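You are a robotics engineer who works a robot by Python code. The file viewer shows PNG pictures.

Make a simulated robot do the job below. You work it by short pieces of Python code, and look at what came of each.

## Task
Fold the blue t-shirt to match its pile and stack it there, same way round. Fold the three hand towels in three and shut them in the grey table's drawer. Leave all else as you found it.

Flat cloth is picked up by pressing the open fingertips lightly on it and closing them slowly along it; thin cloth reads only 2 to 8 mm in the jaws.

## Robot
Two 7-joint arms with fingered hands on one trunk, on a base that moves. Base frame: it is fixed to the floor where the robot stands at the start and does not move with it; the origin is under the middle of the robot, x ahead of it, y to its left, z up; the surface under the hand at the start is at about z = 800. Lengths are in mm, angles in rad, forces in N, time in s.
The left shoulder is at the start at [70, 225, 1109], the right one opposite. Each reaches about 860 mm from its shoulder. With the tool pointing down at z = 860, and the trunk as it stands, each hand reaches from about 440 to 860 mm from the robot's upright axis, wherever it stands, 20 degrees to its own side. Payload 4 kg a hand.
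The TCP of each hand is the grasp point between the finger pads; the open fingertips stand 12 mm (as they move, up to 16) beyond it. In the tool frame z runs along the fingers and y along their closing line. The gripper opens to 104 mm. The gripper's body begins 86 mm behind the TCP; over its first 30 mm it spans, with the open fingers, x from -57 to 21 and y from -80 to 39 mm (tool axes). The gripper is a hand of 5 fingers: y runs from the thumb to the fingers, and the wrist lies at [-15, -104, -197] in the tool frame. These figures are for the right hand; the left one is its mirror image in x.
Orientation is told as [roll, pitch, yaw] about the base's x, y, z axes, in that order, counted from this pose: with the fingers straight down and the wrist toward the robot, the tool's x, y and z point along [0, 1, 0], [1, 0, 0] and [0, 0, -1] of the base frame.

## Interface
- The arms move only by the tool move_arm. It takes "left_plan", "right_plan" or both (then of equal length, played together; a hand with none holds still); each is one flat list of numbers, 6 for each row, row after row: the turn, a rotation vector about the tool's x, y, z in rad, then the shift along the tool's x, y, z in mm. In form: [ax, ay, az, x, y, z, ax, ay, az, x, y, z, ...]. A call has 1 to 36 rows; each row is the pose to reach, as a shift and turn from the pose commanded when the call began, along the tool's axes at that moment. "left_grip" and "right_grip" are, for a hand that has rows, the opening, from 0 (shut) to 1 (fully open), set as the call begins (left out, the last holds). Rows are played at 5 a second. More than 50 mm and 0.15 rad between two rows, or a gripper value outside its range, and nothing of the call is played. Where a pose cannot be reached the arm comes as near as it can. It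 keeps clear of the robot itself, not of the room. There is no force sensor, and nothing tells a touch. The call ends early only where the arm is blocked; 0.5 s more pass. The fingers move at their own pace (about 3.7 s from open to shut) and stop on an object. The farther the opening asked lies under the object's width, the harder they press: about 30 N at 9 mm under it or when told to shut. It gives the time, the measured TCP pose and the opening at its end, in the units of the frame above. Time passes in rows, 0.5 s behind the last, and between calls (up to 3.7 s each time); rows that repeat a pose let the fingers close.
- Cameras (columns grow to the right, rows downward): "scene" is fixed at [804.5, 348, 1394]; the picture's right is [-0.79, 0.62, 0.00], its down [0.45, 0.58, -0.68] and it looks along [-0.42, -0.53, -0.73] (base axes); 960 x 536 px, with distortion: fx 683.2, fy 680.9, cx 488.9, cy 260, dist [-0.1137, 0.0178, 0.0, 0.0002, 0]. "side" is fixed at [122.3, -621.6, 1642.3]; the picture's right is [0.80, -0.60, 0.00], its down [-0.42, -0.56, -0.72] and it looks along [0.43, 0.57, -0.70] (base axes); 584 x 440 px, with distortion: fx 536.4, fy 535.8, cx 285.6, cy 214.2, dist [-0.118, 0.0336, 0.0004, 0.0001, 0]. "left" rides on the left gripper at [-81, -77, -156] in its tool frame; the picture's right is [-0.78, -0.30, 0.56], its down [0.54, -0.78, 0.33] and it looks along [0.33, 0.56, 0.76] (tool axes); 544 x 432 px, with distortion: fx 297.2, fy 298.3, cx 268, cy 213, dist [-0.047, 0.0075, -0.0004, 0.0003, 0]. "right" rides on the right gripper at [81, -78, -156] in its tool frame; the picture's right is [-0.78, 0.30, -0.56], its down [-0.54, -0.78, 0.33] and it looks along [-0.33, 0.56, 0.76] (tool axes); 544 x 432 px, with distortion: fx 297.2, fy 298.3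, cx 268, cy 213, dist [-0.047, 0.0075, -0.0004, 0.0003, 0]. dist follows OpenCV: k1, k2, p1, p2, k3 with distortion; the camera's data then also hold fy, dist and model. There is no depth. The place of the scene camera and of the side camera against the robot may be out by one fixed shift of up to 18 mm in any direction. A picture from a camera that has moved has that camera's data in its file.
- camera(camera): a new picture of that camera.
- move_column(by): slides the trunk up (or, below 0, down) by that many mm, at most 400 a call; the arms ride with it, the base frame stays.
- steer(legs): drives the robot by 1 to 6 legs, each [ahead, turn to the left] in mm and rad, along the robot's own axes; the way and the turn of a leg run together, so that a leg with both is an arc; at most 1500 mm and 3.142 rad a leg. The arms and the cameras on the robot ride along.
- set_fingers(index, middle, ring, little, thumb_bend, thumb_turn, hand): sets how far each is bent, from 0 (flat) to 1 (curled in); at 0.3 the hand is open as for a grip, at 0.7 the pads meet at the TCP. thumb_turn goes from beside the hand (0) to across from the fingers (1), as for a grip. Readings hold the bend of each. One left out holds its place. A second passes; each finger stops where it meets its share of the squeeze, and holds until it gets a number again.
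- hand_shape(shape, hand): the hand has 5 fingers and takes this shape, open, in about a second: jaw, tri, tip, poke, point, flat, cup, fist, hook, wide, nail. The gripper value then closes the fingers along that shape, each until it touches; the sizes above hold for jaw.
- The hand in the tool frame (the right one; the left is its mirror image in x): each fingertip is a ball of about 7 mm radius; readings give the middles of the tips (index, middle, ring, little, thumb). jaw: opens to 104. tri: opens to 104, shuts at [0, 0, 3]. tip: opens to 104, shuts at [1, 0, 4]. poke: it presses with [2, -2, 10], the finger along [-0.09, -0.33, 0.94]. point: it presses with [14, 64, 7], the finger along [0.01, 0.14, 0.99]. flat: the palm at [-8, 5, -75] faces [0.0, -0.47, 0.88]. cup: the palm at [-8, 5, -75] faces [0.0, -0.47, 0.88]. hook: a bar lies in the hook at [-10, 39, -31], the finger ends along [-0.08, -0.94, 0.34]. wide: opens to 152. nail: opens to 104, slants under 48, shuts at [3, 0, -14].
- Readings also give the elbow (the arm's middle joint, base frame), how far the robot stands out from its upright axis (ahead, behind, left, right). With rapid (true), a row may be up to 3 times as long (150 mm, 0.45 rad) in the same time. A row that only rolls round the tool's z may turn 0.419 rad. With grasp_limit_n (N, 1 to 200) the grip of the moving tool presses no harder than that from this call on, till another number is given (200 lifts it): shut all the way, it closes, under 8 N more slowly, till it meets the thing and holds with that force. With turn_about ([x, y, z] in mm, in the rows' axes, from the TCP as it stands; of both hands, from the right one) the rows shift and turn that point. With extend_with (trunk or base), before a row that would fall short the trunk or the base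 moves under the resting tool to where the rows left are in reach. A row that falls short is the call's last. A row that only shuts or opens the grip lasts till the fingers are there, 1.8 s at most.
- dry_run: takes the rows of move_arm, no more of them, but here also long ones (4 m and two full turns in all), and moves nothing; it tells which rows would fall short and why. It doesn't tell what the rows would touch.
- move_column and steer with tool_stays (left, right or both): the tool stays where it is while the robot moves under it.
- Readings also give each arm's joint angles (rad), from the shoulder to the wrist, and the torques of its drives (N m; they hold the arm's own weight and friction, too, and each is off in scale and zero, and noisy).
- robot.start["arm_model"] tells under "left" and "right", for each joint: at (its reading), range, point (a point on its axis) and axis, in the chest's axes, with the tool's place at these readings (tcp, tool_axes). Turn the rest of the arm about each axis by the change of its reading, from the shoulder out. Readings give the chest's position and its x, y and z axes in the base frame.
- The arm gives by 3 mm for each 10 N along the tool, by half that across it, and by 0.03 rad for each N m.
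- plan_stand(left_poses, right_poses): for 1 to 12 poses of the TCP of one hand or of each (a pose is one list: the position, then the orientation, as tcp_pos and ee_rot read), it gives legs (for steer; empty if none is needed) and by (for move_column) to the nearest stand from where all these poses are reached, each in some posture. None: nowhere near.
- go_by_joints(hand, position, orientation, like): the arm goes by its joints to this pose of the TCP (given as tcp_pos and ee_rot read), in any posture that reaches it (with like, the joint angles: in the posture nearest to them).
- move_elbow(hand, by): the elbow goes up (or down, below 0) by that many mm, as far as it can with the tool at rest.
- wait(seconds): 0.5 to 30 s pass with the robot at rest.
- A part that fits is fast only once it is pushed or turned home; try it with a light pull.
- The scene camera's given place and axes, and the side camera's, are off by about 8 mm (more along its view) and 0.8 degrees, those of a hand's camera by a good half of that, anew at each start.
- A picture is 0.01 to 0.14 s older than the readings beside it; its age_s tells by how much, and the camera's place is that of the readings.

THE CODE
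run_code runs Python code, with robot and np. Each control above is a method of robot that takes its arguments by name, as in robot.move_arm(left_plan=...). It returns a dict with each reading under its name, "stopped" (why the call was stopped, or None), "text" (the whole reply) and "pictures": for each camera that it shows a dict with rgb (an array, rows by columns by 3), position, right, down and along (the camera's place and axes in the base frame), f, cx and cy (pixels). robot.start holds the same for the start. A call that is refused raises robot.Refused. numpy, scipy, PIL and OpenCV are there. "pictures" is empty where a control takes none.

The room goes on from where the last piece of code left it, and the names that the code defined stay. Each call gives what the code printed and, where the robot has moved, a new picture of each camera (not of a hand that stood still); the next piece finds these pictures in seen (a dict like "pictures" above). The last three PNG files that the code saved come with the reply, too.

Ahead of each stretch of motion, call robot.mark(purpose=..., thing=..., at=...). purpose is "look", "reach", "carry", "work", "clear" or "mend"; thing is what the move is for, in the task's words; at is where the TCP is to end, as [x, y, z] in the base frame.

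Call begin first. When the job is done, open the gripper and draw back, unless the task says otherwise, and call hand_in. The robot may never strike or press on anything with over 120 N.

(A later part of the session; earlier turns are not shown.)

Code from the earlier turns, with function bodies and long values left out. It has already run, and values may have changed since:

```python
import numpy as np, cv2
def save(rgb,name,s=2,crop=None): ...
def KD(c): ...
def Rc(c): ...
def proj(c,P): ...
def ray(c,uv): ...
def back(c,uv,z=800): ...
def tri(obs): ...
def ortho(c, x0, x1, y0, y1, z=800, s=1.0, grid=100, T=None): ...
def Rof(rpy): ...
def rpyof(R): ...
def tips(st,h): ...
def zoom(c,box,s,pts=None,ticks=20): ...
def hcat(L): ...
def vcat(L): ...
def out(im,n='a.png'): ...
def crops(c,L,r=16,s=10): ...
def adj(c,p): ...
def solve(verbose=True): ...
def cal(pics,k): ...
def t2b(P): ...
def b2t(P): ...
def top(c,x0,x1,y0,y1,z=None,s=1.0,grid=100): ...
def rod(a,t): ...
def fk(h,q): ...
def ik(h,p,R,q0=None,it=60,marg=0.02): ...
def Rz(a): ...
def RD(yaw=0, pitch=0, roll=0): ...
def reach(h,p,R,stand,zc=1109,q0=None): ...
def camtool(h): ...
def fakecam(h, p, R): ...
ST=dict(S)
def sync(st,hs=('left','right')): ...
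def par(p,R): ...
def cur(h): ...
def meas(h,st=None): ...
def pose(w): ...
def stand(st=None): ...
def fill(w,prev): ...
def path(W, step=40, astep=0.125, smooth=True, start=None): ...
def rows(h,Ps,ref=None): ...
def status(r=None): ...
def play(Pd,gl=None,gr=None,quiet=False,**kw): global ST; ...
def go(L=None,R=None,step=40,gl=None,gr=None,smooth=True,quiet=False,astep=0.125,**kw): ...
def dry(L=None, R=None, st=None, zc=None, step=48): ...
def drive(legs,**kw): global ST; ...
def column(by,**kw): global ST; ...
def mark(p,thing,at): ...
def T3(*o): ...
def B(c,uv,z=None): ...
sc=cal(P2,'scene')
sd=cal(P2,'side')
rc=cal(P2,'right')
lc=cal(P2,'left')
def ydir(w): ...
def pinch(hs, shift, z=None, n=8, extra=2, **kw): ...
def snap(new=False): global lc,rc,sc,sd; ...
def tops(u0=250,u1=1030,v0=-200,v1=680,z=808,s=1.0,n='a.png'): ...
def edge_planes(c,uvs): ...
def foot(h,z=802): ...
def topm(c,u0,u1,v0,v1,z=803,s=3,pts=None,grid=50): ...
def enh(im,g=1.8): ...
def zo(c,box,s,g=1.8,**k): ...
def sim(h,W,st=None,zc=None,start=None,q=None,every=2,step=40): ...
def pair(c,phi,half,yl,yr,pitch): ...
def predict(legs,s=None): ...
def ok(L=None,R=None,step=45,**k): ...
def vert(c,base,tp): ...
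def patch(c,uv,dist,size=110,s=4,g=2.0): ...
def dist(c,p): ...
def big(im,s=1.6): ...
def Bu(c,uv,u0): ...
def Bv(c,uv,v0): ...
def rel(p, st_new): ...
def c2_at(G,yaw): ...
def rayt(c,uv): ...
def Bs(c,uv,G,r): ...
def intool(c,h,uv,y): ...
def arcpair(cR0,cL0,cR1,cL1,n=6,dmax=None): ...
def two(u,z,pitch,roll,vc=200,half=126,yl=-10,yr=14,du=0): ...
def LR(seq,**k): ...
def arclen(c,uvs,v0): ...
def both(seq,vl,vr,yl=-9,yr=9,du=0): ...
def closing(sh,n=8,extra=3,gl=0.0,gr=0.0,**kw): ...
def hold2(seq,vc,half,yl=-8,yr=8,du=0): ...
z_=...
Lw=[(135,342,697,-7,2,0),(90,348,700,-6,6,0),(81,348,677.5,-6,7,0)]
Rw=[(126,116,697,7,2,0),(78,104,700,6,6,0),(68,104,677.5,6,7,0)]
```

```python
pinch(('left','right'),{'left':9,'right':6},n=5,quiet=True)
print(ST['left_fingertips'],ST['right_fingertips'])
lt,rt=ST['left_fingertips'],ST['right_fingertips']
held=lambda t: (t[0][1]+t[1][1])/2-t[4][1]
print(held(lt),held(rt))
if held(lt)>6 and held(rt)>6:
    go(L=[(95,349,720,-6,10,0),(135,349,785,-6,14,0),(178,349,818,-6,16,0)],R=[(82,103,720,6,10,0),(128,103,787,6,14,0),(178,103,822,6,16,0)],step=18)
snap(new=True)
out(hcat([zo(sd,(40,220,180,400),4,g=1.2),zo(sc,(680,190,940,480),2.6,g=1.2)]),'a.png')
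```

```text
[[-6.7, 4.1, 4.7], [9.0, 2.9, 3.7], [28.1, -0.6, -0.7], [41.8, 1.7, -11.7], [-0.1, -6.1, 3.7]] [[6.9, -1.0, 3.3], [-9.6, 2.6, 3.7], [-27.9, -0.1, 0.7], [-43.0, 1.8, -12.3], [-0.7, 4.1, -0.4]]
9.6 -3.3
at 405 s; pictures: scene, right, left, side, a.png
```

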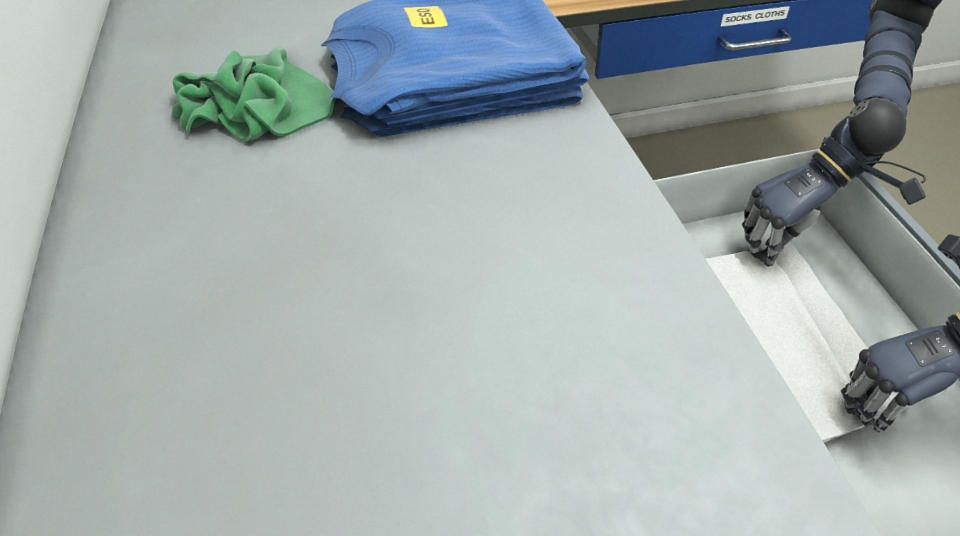

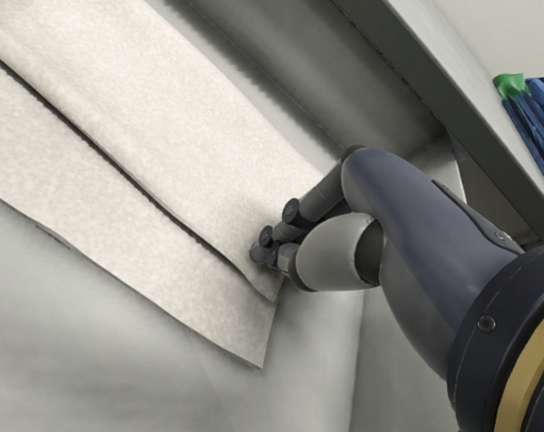

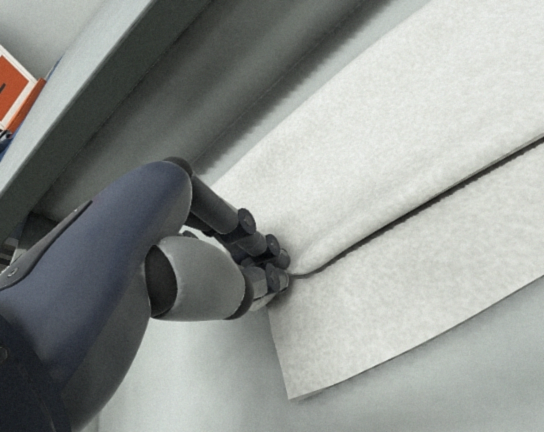

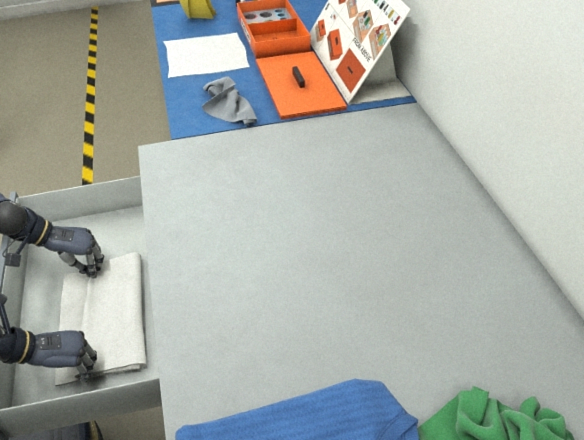

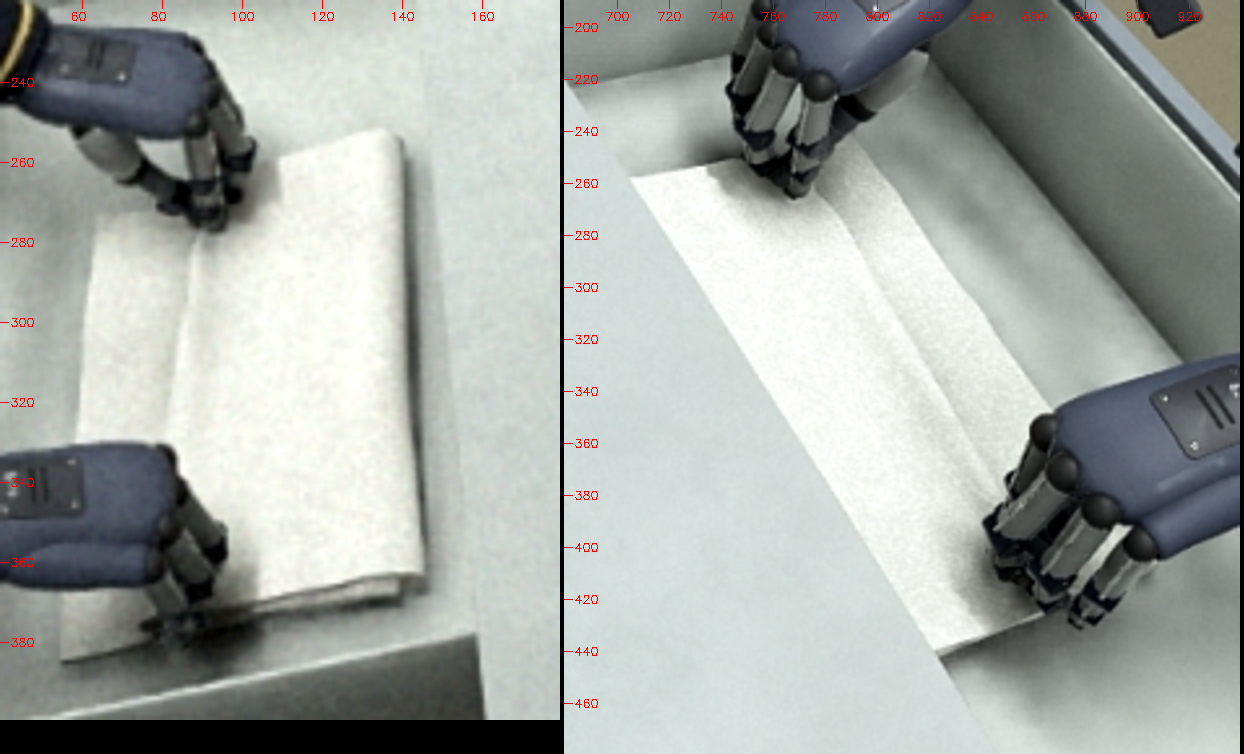

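```python
pts_=B(rc,[(274,302),(250,282),(238,265),(200,232)],669); print(pts_)
uc=pts_[1,0]
go(R=[(uc+10,104,694,6,8,0)],gr=0.24,step=10,quiet=True)
go(R=[(uc+5,104,692,6,7,0),(uc+4,104,676.5,6,7,0)],step=10,quiet=True)
snap(new=True)
out(zo(rc,(150,150,370,380),3.2,g=1.5),'a.png'); status()
```

```text
[[ 53.4  85.2 669. ]
 [ 55.4 106.4 669. ]
 [ 60.5 118.6 669. ]
 [ 63.9 150.3 669. ]]
left [ 90.3 346.8 681.6  -6.1   7.4  -0.1] gap 0.0 q [-0.18  0.63 -0.63  1.94 -0.22 -0.83  0.9 ] elbow [-265.  573.  933.]
right [ 59.1 104.3 678.4   6.2   7.2   0.1] gap 25.1 q [-0.19  0.32 -0.78  1.9  -0.49 -0.99  0.9 ] elbow [-279. -150.  891.]
stand [-296.4  166.4   -0.1] chest z 1205.6 stopped None t 406.3
at 406 s; pictures: scene, right, side, a.png
```

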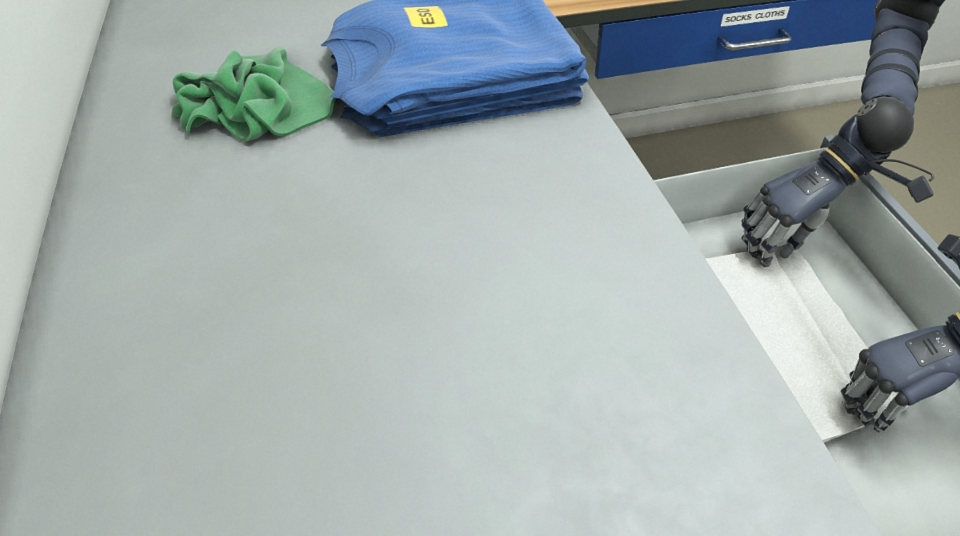

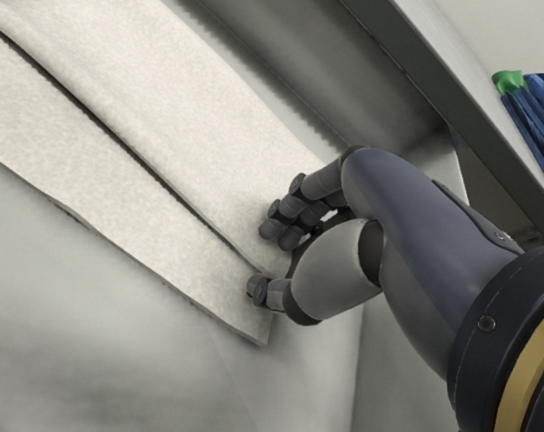

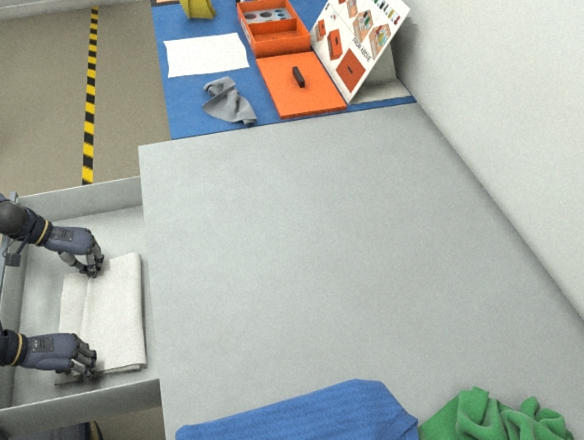

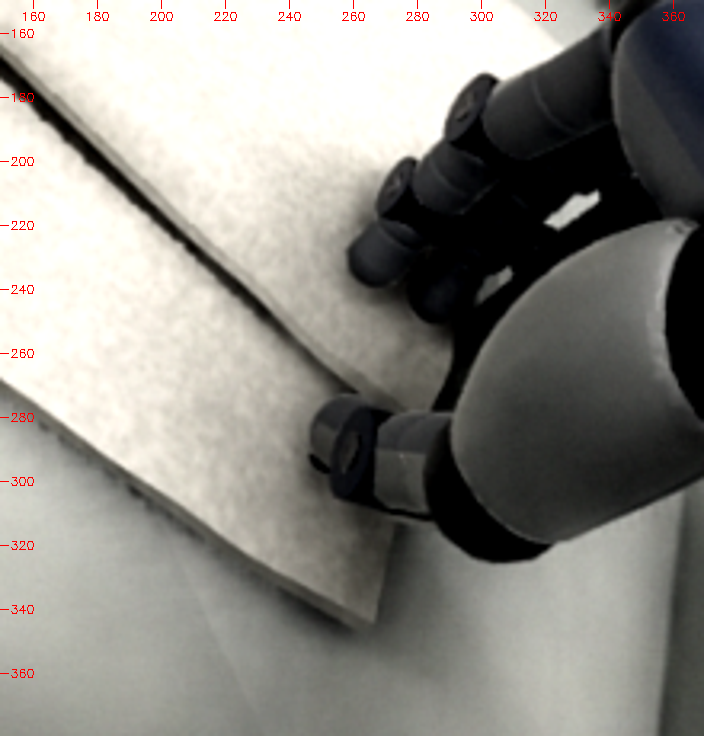

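```python
cr=cur('right')
Pr=[np.r_[cr[0]+5*min(1,(i+1)/5),cr[1],675.0,6,7+4*min(1,(i+1)/2),0] for i in range(8)]
play({'right':np.array(Pr)},gr=0.0,quiet=True)
lt,rt=ST['left_fingertips'],ST['right_fingertips']
print(held(lt),held(rt),rt)
if held(lt)>6 and held(rt)>6:
    go(L=[(97,349,720,-6,10,0),(135,349,785,-6,14,0),(178,349,815,-6,16,0)],R=[(76,103,720,6,12,0),(124,103,790,6,14,0),(176,103,824,6,16,0)],step=18)
snap(new=True)
out(hcat([zo(sd,(40,220,180,400),4,g=1.2),zo(sc,(680,190,940,480),2.6,g=1.2)]),'a.png')
```

```text
10.25 0.3999999999999999 [[6.5, 2.8, 3.5], [-10.7, 5.0, 2.1], [-28.3, 0.1, 0.6], [-43.0, 3.1, -12.7], [-2.2, 3.5, -1.6]]
at 408 s; pictures: scene, right, side, a.png
```

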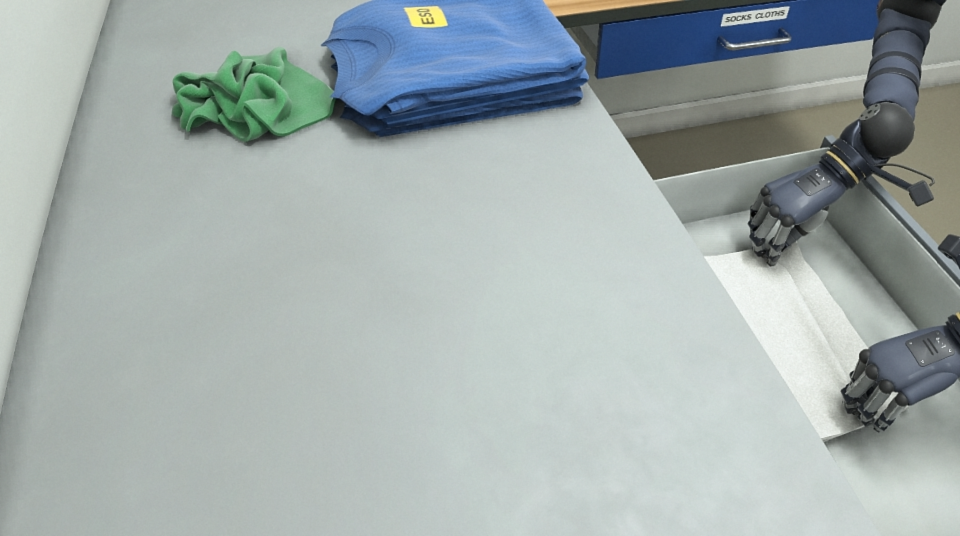

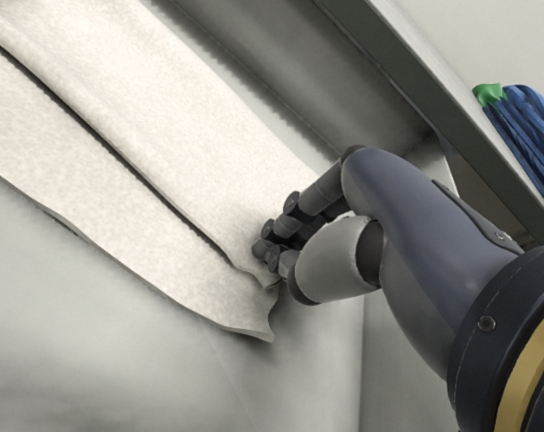

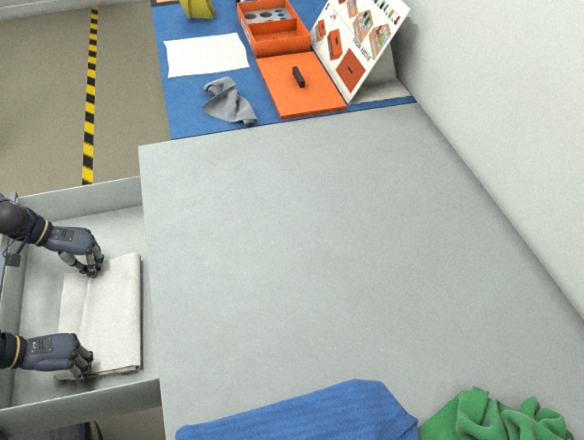

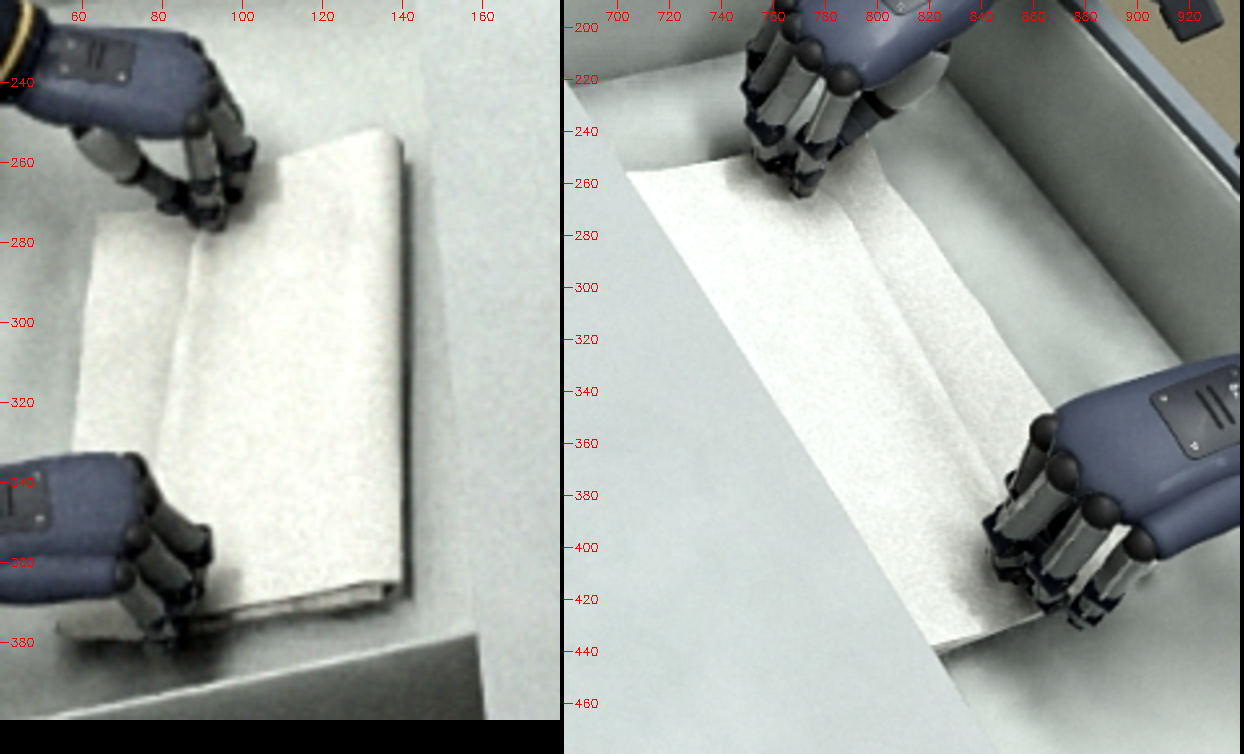

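```python
tops(-40,230,50,420,z=668,s=2.0)
print(B(rc,[(268,289),(240,270),(215,243),(150,185),(60,108),(274,340),(215,322),(150,287),(60,215)],668))
print(B(lc,[(300,272),(380,228),(480,172),(290,398),(400,355),(520,285)],668))
```

```text
[[ 49.   93.8 668. ]
 [ 48.6 116.8 668. ]
 [ 54.5 139.1 668. ]
 [ 61.3 190.9 668. ]
 [ 67.6 255.6 668. ]
 [ 21.   79.7 668. ]
 [ 11.3 118.6 668. ]
 [  8.7 157.7 668. ]
 [ 14.5 211.4 668. ]]
[[ 83.5 332.7 668. ]
 [ 76.1 277.3 668. ]
 [ 68.6 220.8 668. ]
 [ 23.5 368.6 668. ]
 [ 16.1 305.4 668. ]
 [ 16.1 246.7 668. ]]
at 408 s; pictures: a.png
```

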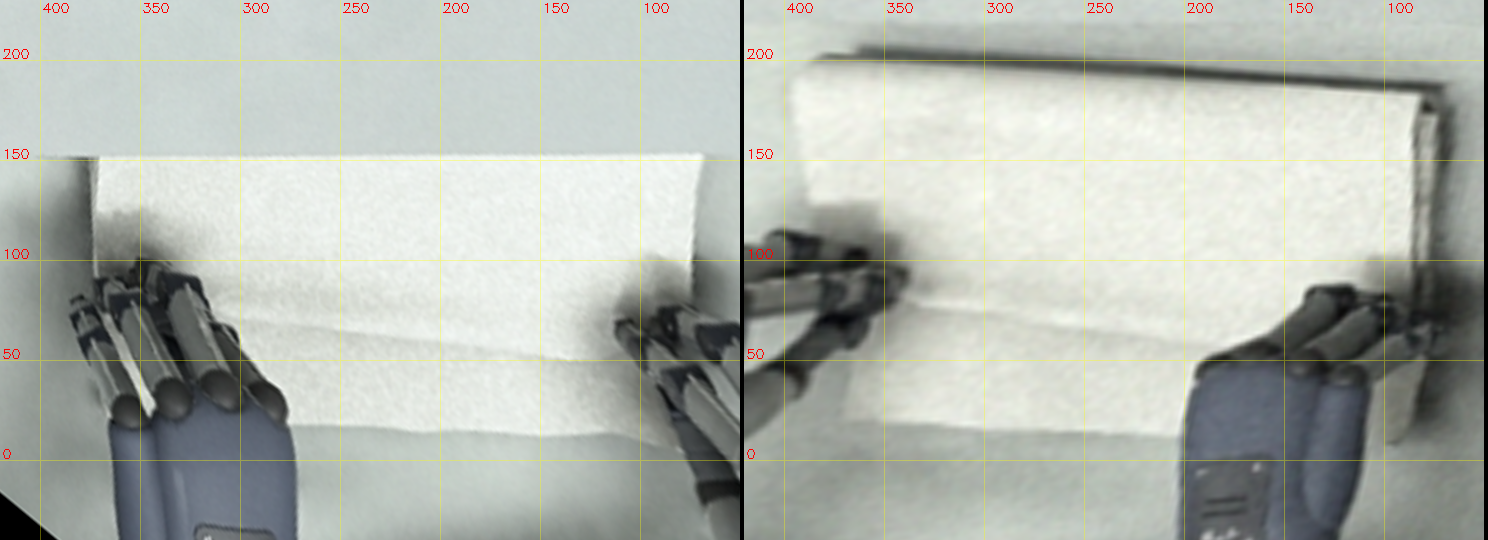

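```python
go(L=[(98,352,715,-6,9,0),(112,352,755,-6,11,0)],R=[(62,104,696,6,10,0),(52,120,700,6,12,0)],gr=0.28,step=14)
snap(new=True)
out(hcat([zo(sd,(40,220,180,400),4,g=1.2),zo(rc,(60,100,370,380),2.6,g=1.2)]),'a.png')
```

```text
left [112.2 351.9 754.7  -6.   11.2   0. ] gap 0.0 q [-0.15  0.7  -0.59  2.13 -0.15 -0.95  0.88] elbow [-252.  594.  947.]
right [ 51.6 120.3 700.7   6.1  12.1   0.1] gap 29.1 q [-0.24  0.3  -0.81  1.95 -0.64 -0.98  0.95] elbow [-295. -142.  892.]
stand [-296.4  166.4   -0.1] chest z 1205.4 stopped None t 410.5
at 411 s; pictures: scene, right, left, side, a.png
```

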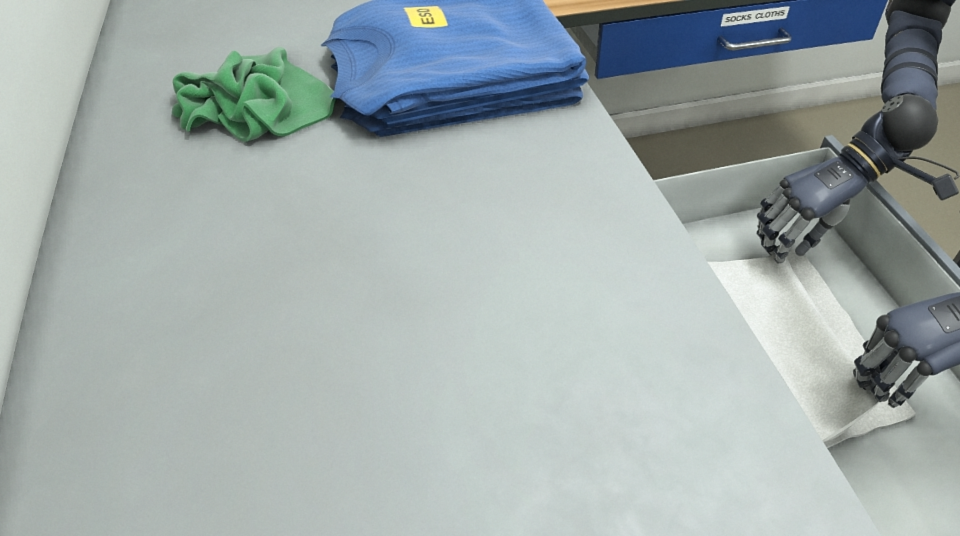

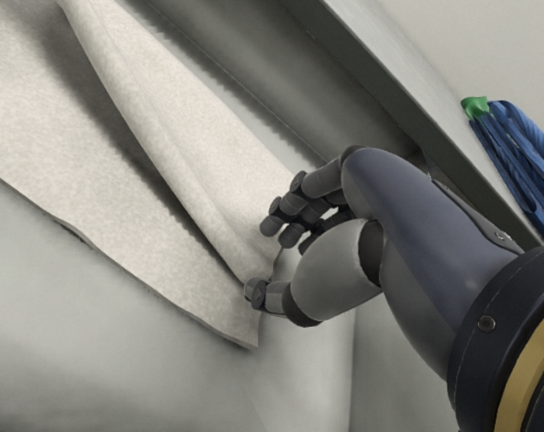

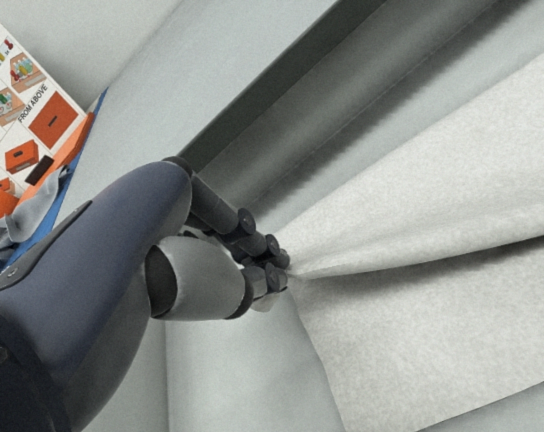

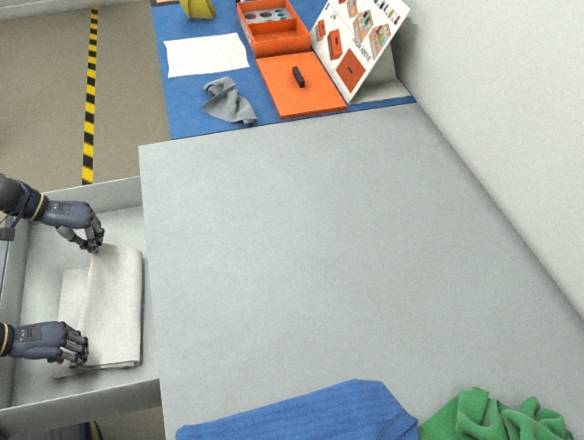

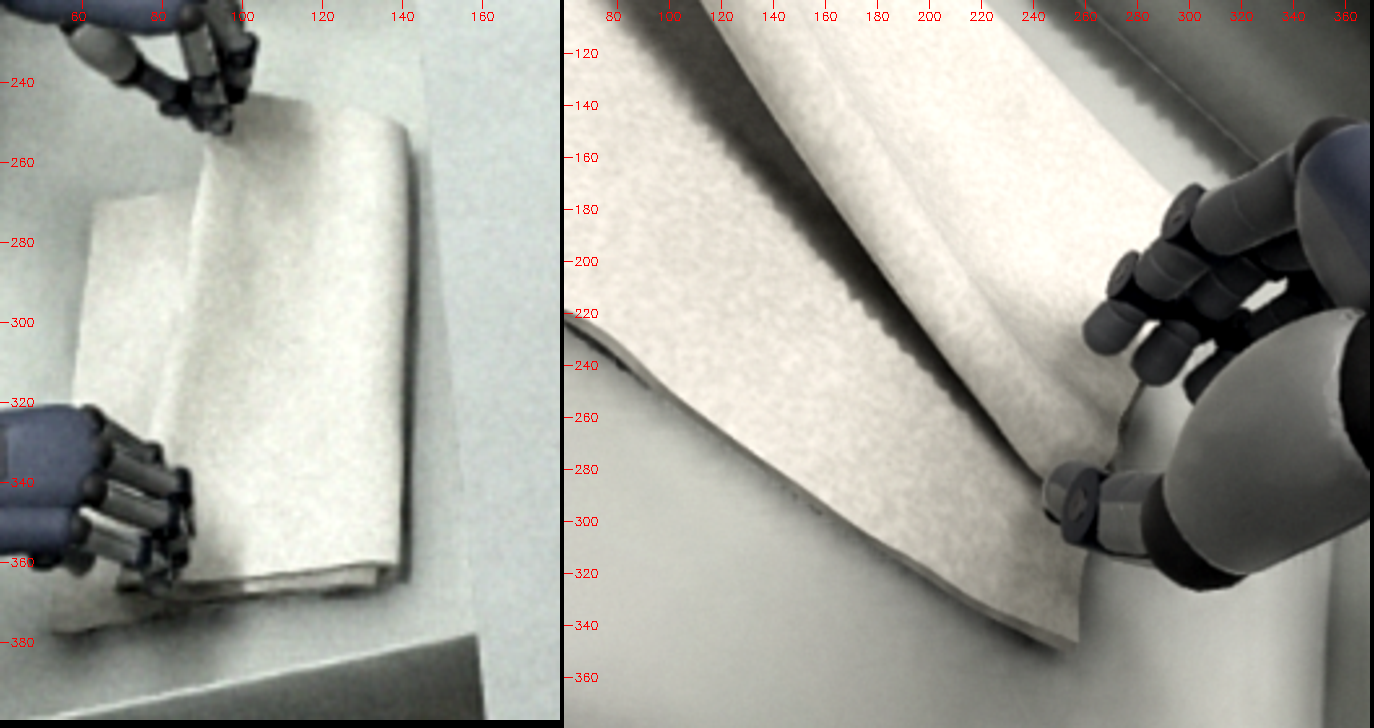

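```python
print(B(rc,[(243,288),(215,250),(185,205)],672),B(rc,[(243,288),(215,250),(185,205)],685))
go(R=[(50,132,694,8,13,0),(52,132,680,8,13,0)],step=8,quiet=True)
snap(new=True); r1=rc
cr=cur('right')
Pr=[np.r_[cr[0]+4*min(1,(i+1)/5),cr[1],680+2*min(1,(i+1)/6),8,13,0] for i in range(8)]
play({'right':np.array(Pr)},gr=0.0,quiet=True)
lt,rt=ST['left_fingertips'],ST['right_fingertips']
print(held(lt),held(rt),rt)
snap(new=True)
out(hcat([zo(r1,(150,150,370,380),3.2,g=1.5),zo(rc,(150,150,370,380),3.2,g=1.5)]),'a.png')
```

```text
[[ 39.5 117.8 672. ]
 [ 52.2 147.6 672. ]
 [ 69.1 181.8 672. ]] [[ 30.5 123.4 685. ]
 [ 42.2 150.8 685. ]
 [ 57.7 182.3 685. ]]
9.850000000000001 15.3 [[7.2, 3.6, 4.6], [-13.1, 4.2, 4.2], [-27.4, 0.8, -0.7], [-43.0, 0.9, -12.2], [1.0, -11.4, 4.1]]
at 414 s; pictures: scene, right, side, a.png
```

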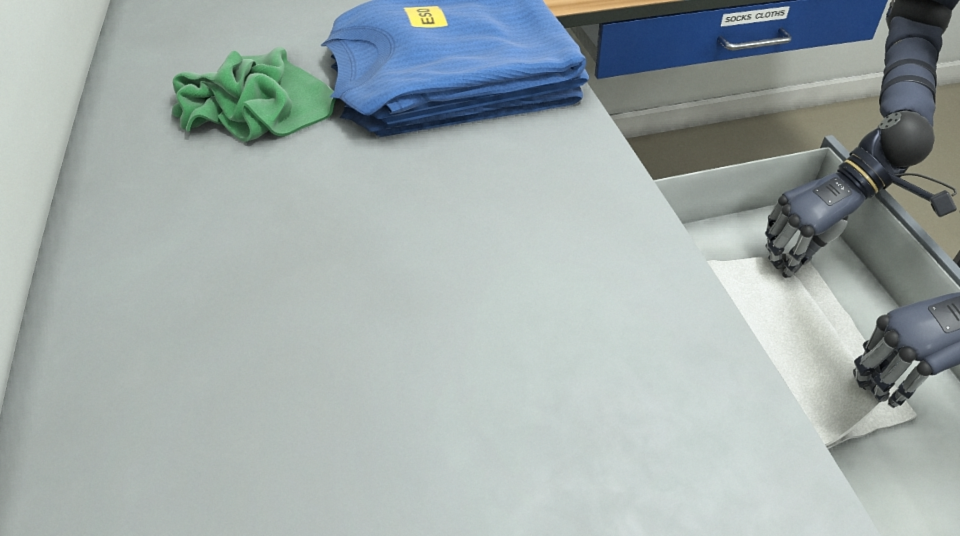

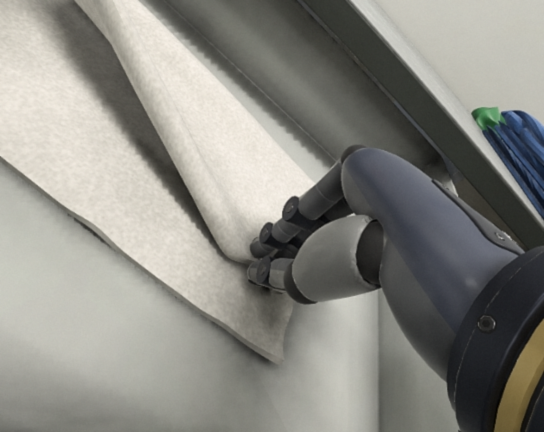

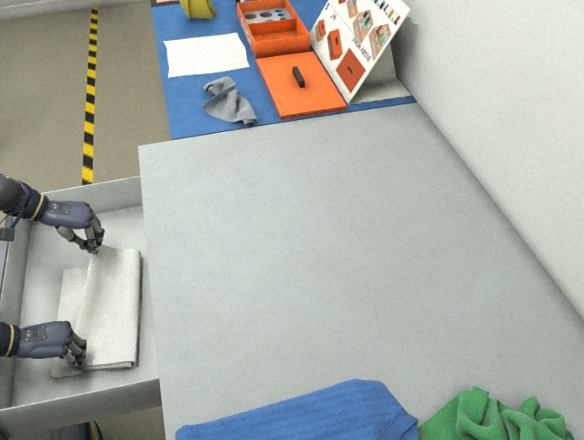

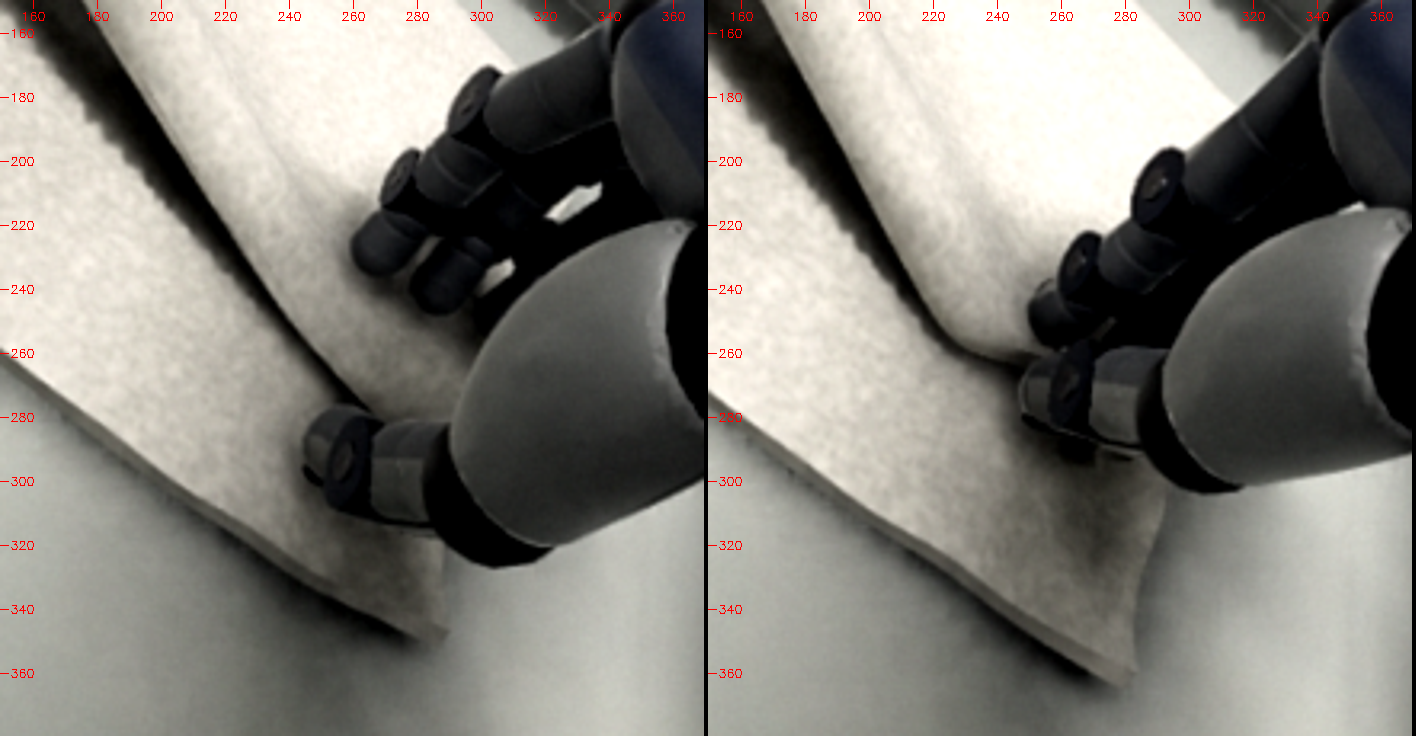

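```python
Lw=[(118,352,765,-7,12,0),(145,353,800,-8,14,-3),(168,353,826,-8,16,-5)]
Rw=[(72,131,725,9,13,0),(115,129,785,10,14,3),(164,128,827,10,16,5)]
if ok(L=Lw,R=Rw): go(L=Lw,R=Rw,step=18)
snap(new=True)
out(hcat([zo(sd,(40,200,180,400),4,g=1.2),zo(sc,(680,190,940,480),2.6,g=1.2)]),'a.png')
```

```text
left [167.6 353.3 825.8  -7.7  16.2  -5.1] gap 0.0 q [ 0.01  0.78 -0.53  2.17  0.1  -0.92  0.83] elbow [-211.  614.  964.]
right [163.7 128.1 827.7  10.2  15.7   4.8] gap 0.0 q [ 0.1   0.3  -0.71  2.09 -0.18 -1.16  0.68] elbow [-184. -145.  890.]
stand [-296.4  166.4   -0.1] chest z 1205.7 stopped None t 416.1
at 417 s; pictures: scene, right, left, side, a.png
```

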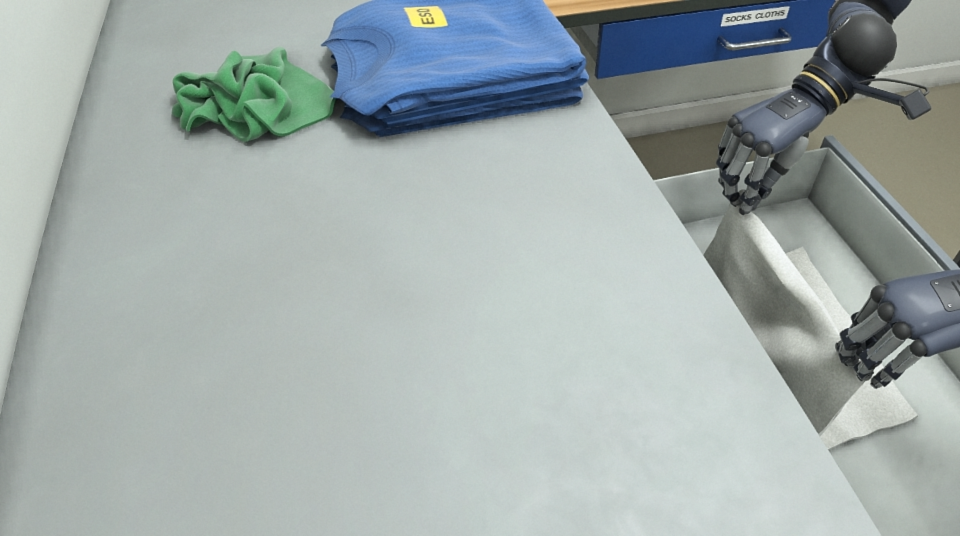

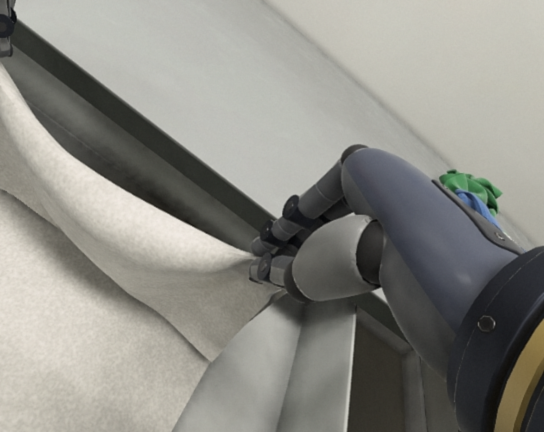

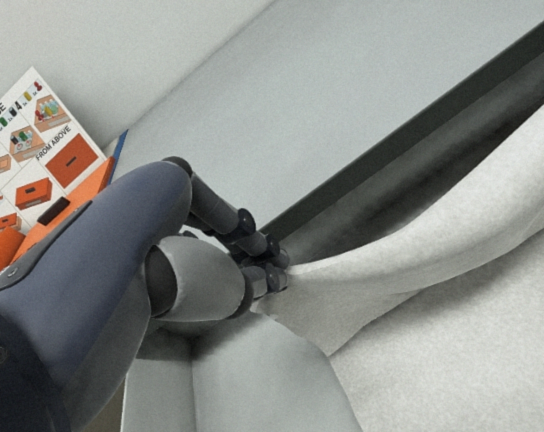

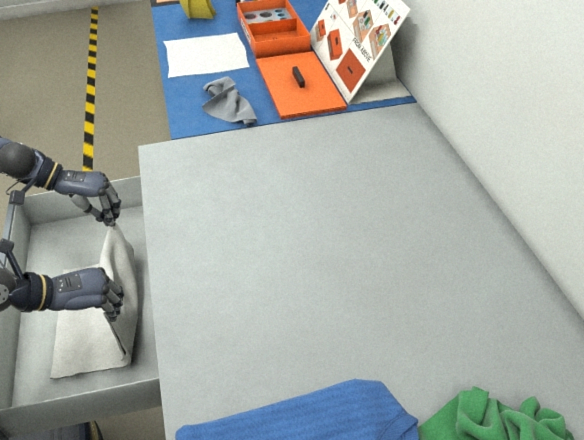

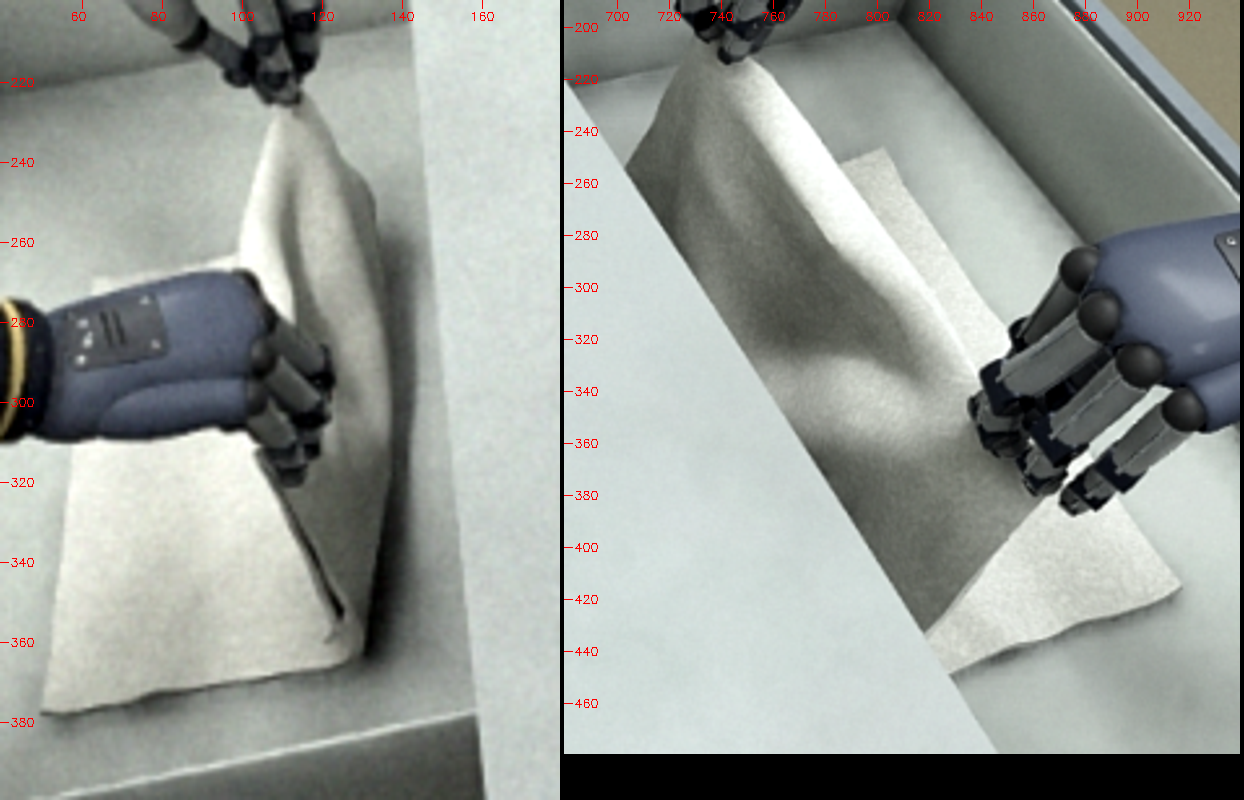

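```python
T3((rc,(212,361)),(sd,(122,359)))
print(Bv(lc,(330,356),372),Bv(lc,(330,356),380))
print(B(sd,[(50,378),(63,269),(130,364)],666),B(sc,[(803,247),(917,415)],666))
```

```text
[151.6  92.4 685.7] [0.1 0.1]
[154.35 372.   707.93] [167.09 380.   679.57]
[[  0.   95.  666. ]
 [ 17.1 385.7 666. ]
 [163.2  89.6 666. ]] [[ -0.4  91.6 666. ]
 [ 16.7 379.9 666. ]]
at 417 s; pictures: none, as the robot has not moved
```

```python
Lw=[(172,358,810,-8,14,-4),(142,358,779,-7,11,-2),(90,358,733,-6,6,0),(52,358,703,-6,2,0),(31,358,689,-5,0,0)]
Rw=[(166,119,811,9,14,4),(134,119,779,8,11,2),(80,119,733,7,6,0),(42,119,703,6,2,0),(20,119,689,5,-1,0)]
if ok(L=Lw,R=Rw): go(L=Lw,R=Rw,step=18)
snap(new=True)
tops(-40,230,50,420,z=672,s=2.0)
```

```text
left [ 30.7 357.8 688.6  -5.2   0.3  -0.1] gap 0.0 q [-0.28  0.72 -0.65  2.09 -0.16 -0.96  0.94] elbow [-285.  598.  955.]
right [ 19.2 119.7 689.4   5.1  -1.    0.1] gap 0.0 q [-0.2   0.29 -0.83  1.98 -0.42 -1.19  0.85] elbow [-283. -141.  888.]
stand [-296.4  166.4   -0.1] chest z 1205.0 stopped None t 419.6
at 420 s; pictures: scene, right, left, side, a.png
```

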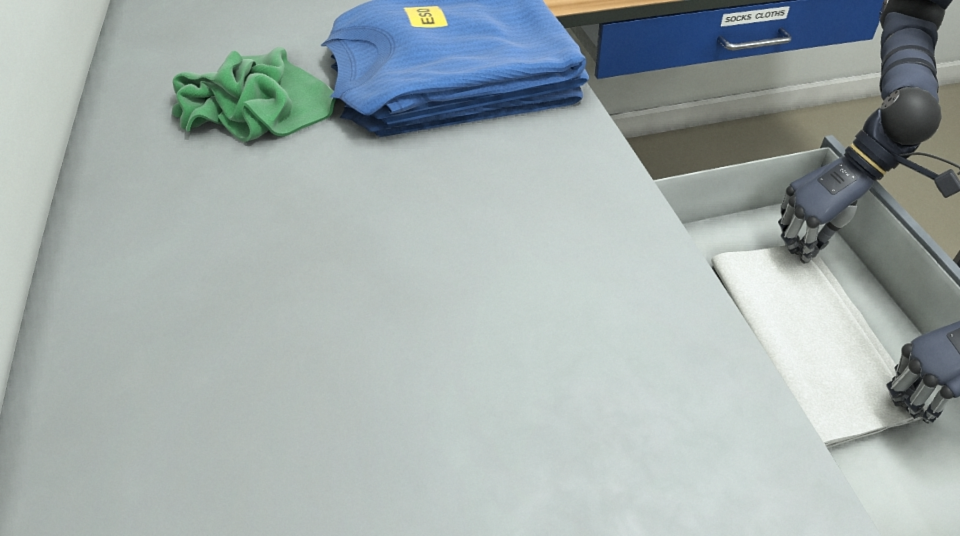

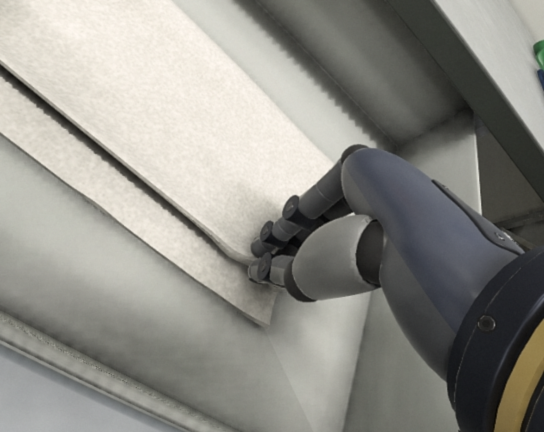

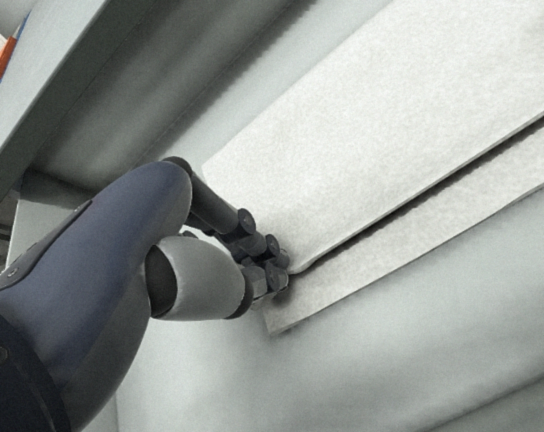

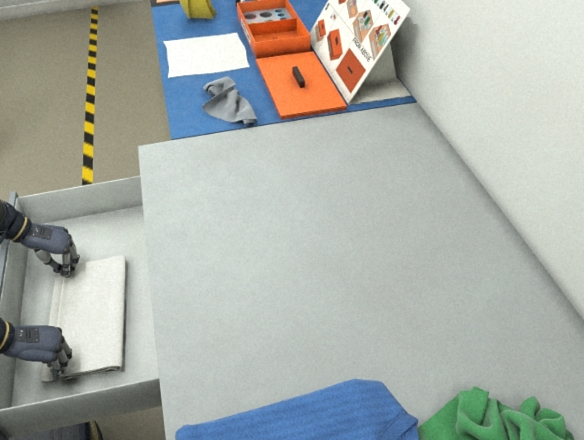

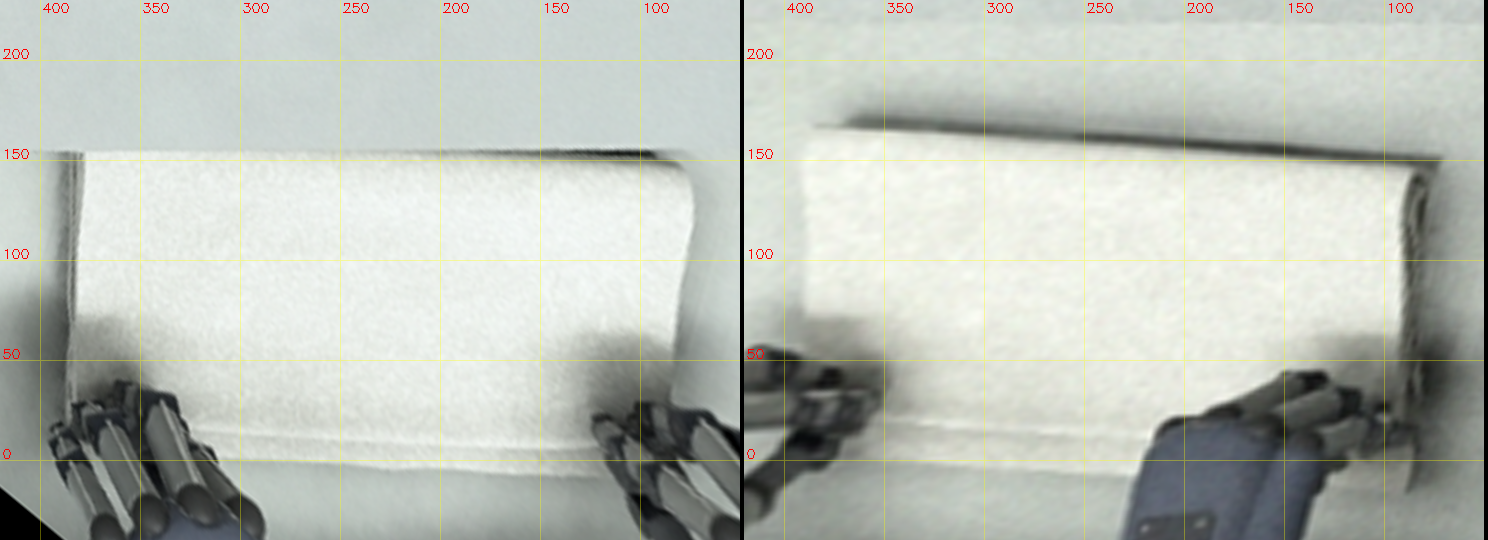

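```python
mark('clear','white hand towel',(120,240,930))
cl,cr=cur('left'),cur('right')
play({'left':np.array([cl+[0,0,1,0,0,0],cl+[-2,0,3,0,0,0]]),'right':np.array([cr+[0,0,1,0,0,0],cr+[-2,0,3,0,0,0]])},gl=0.24,gr=0.24,quiet=True)
Lw=[(28,358,720,-5,0,0),(50,365,800,-6,4,0),(150,400,910,-8,14,-3)]
Rw=[(17,119,720,5,0,0),(45,110,800,5,4,0),(170,50,930,0,16,3)]
if ok(L=Lw,R=Rw): go(L=Lw,R=Rw,step=28)
snap(new=True)
tops(-60,230,40,440,z=674,s=1.8)
out(zo(sc,(150,20,380,170),5,g=1.2),'b.png')
```

```text
left [149.1 400.4 910.3  -8.1  14.   -2.9] gap 25.5 q [ 0.02  1.01 -0.34  2.38  0.39 -1.07  0.81] elbow [-208.  666. 1025.]
right [169.   49.7 930.6   0.1  16.    3.1] gap 27.0 q [ 0.17  0.27 -0.5   2.35 -0.12 -1.55  0.58] elbow [-159. -141.  892.]
stand [-296.4  166.4   -0.1] chest z 1204.8 stopped None t 423.2
at 423 s; pictures: scene, right, left, side, a.png, b.png
```

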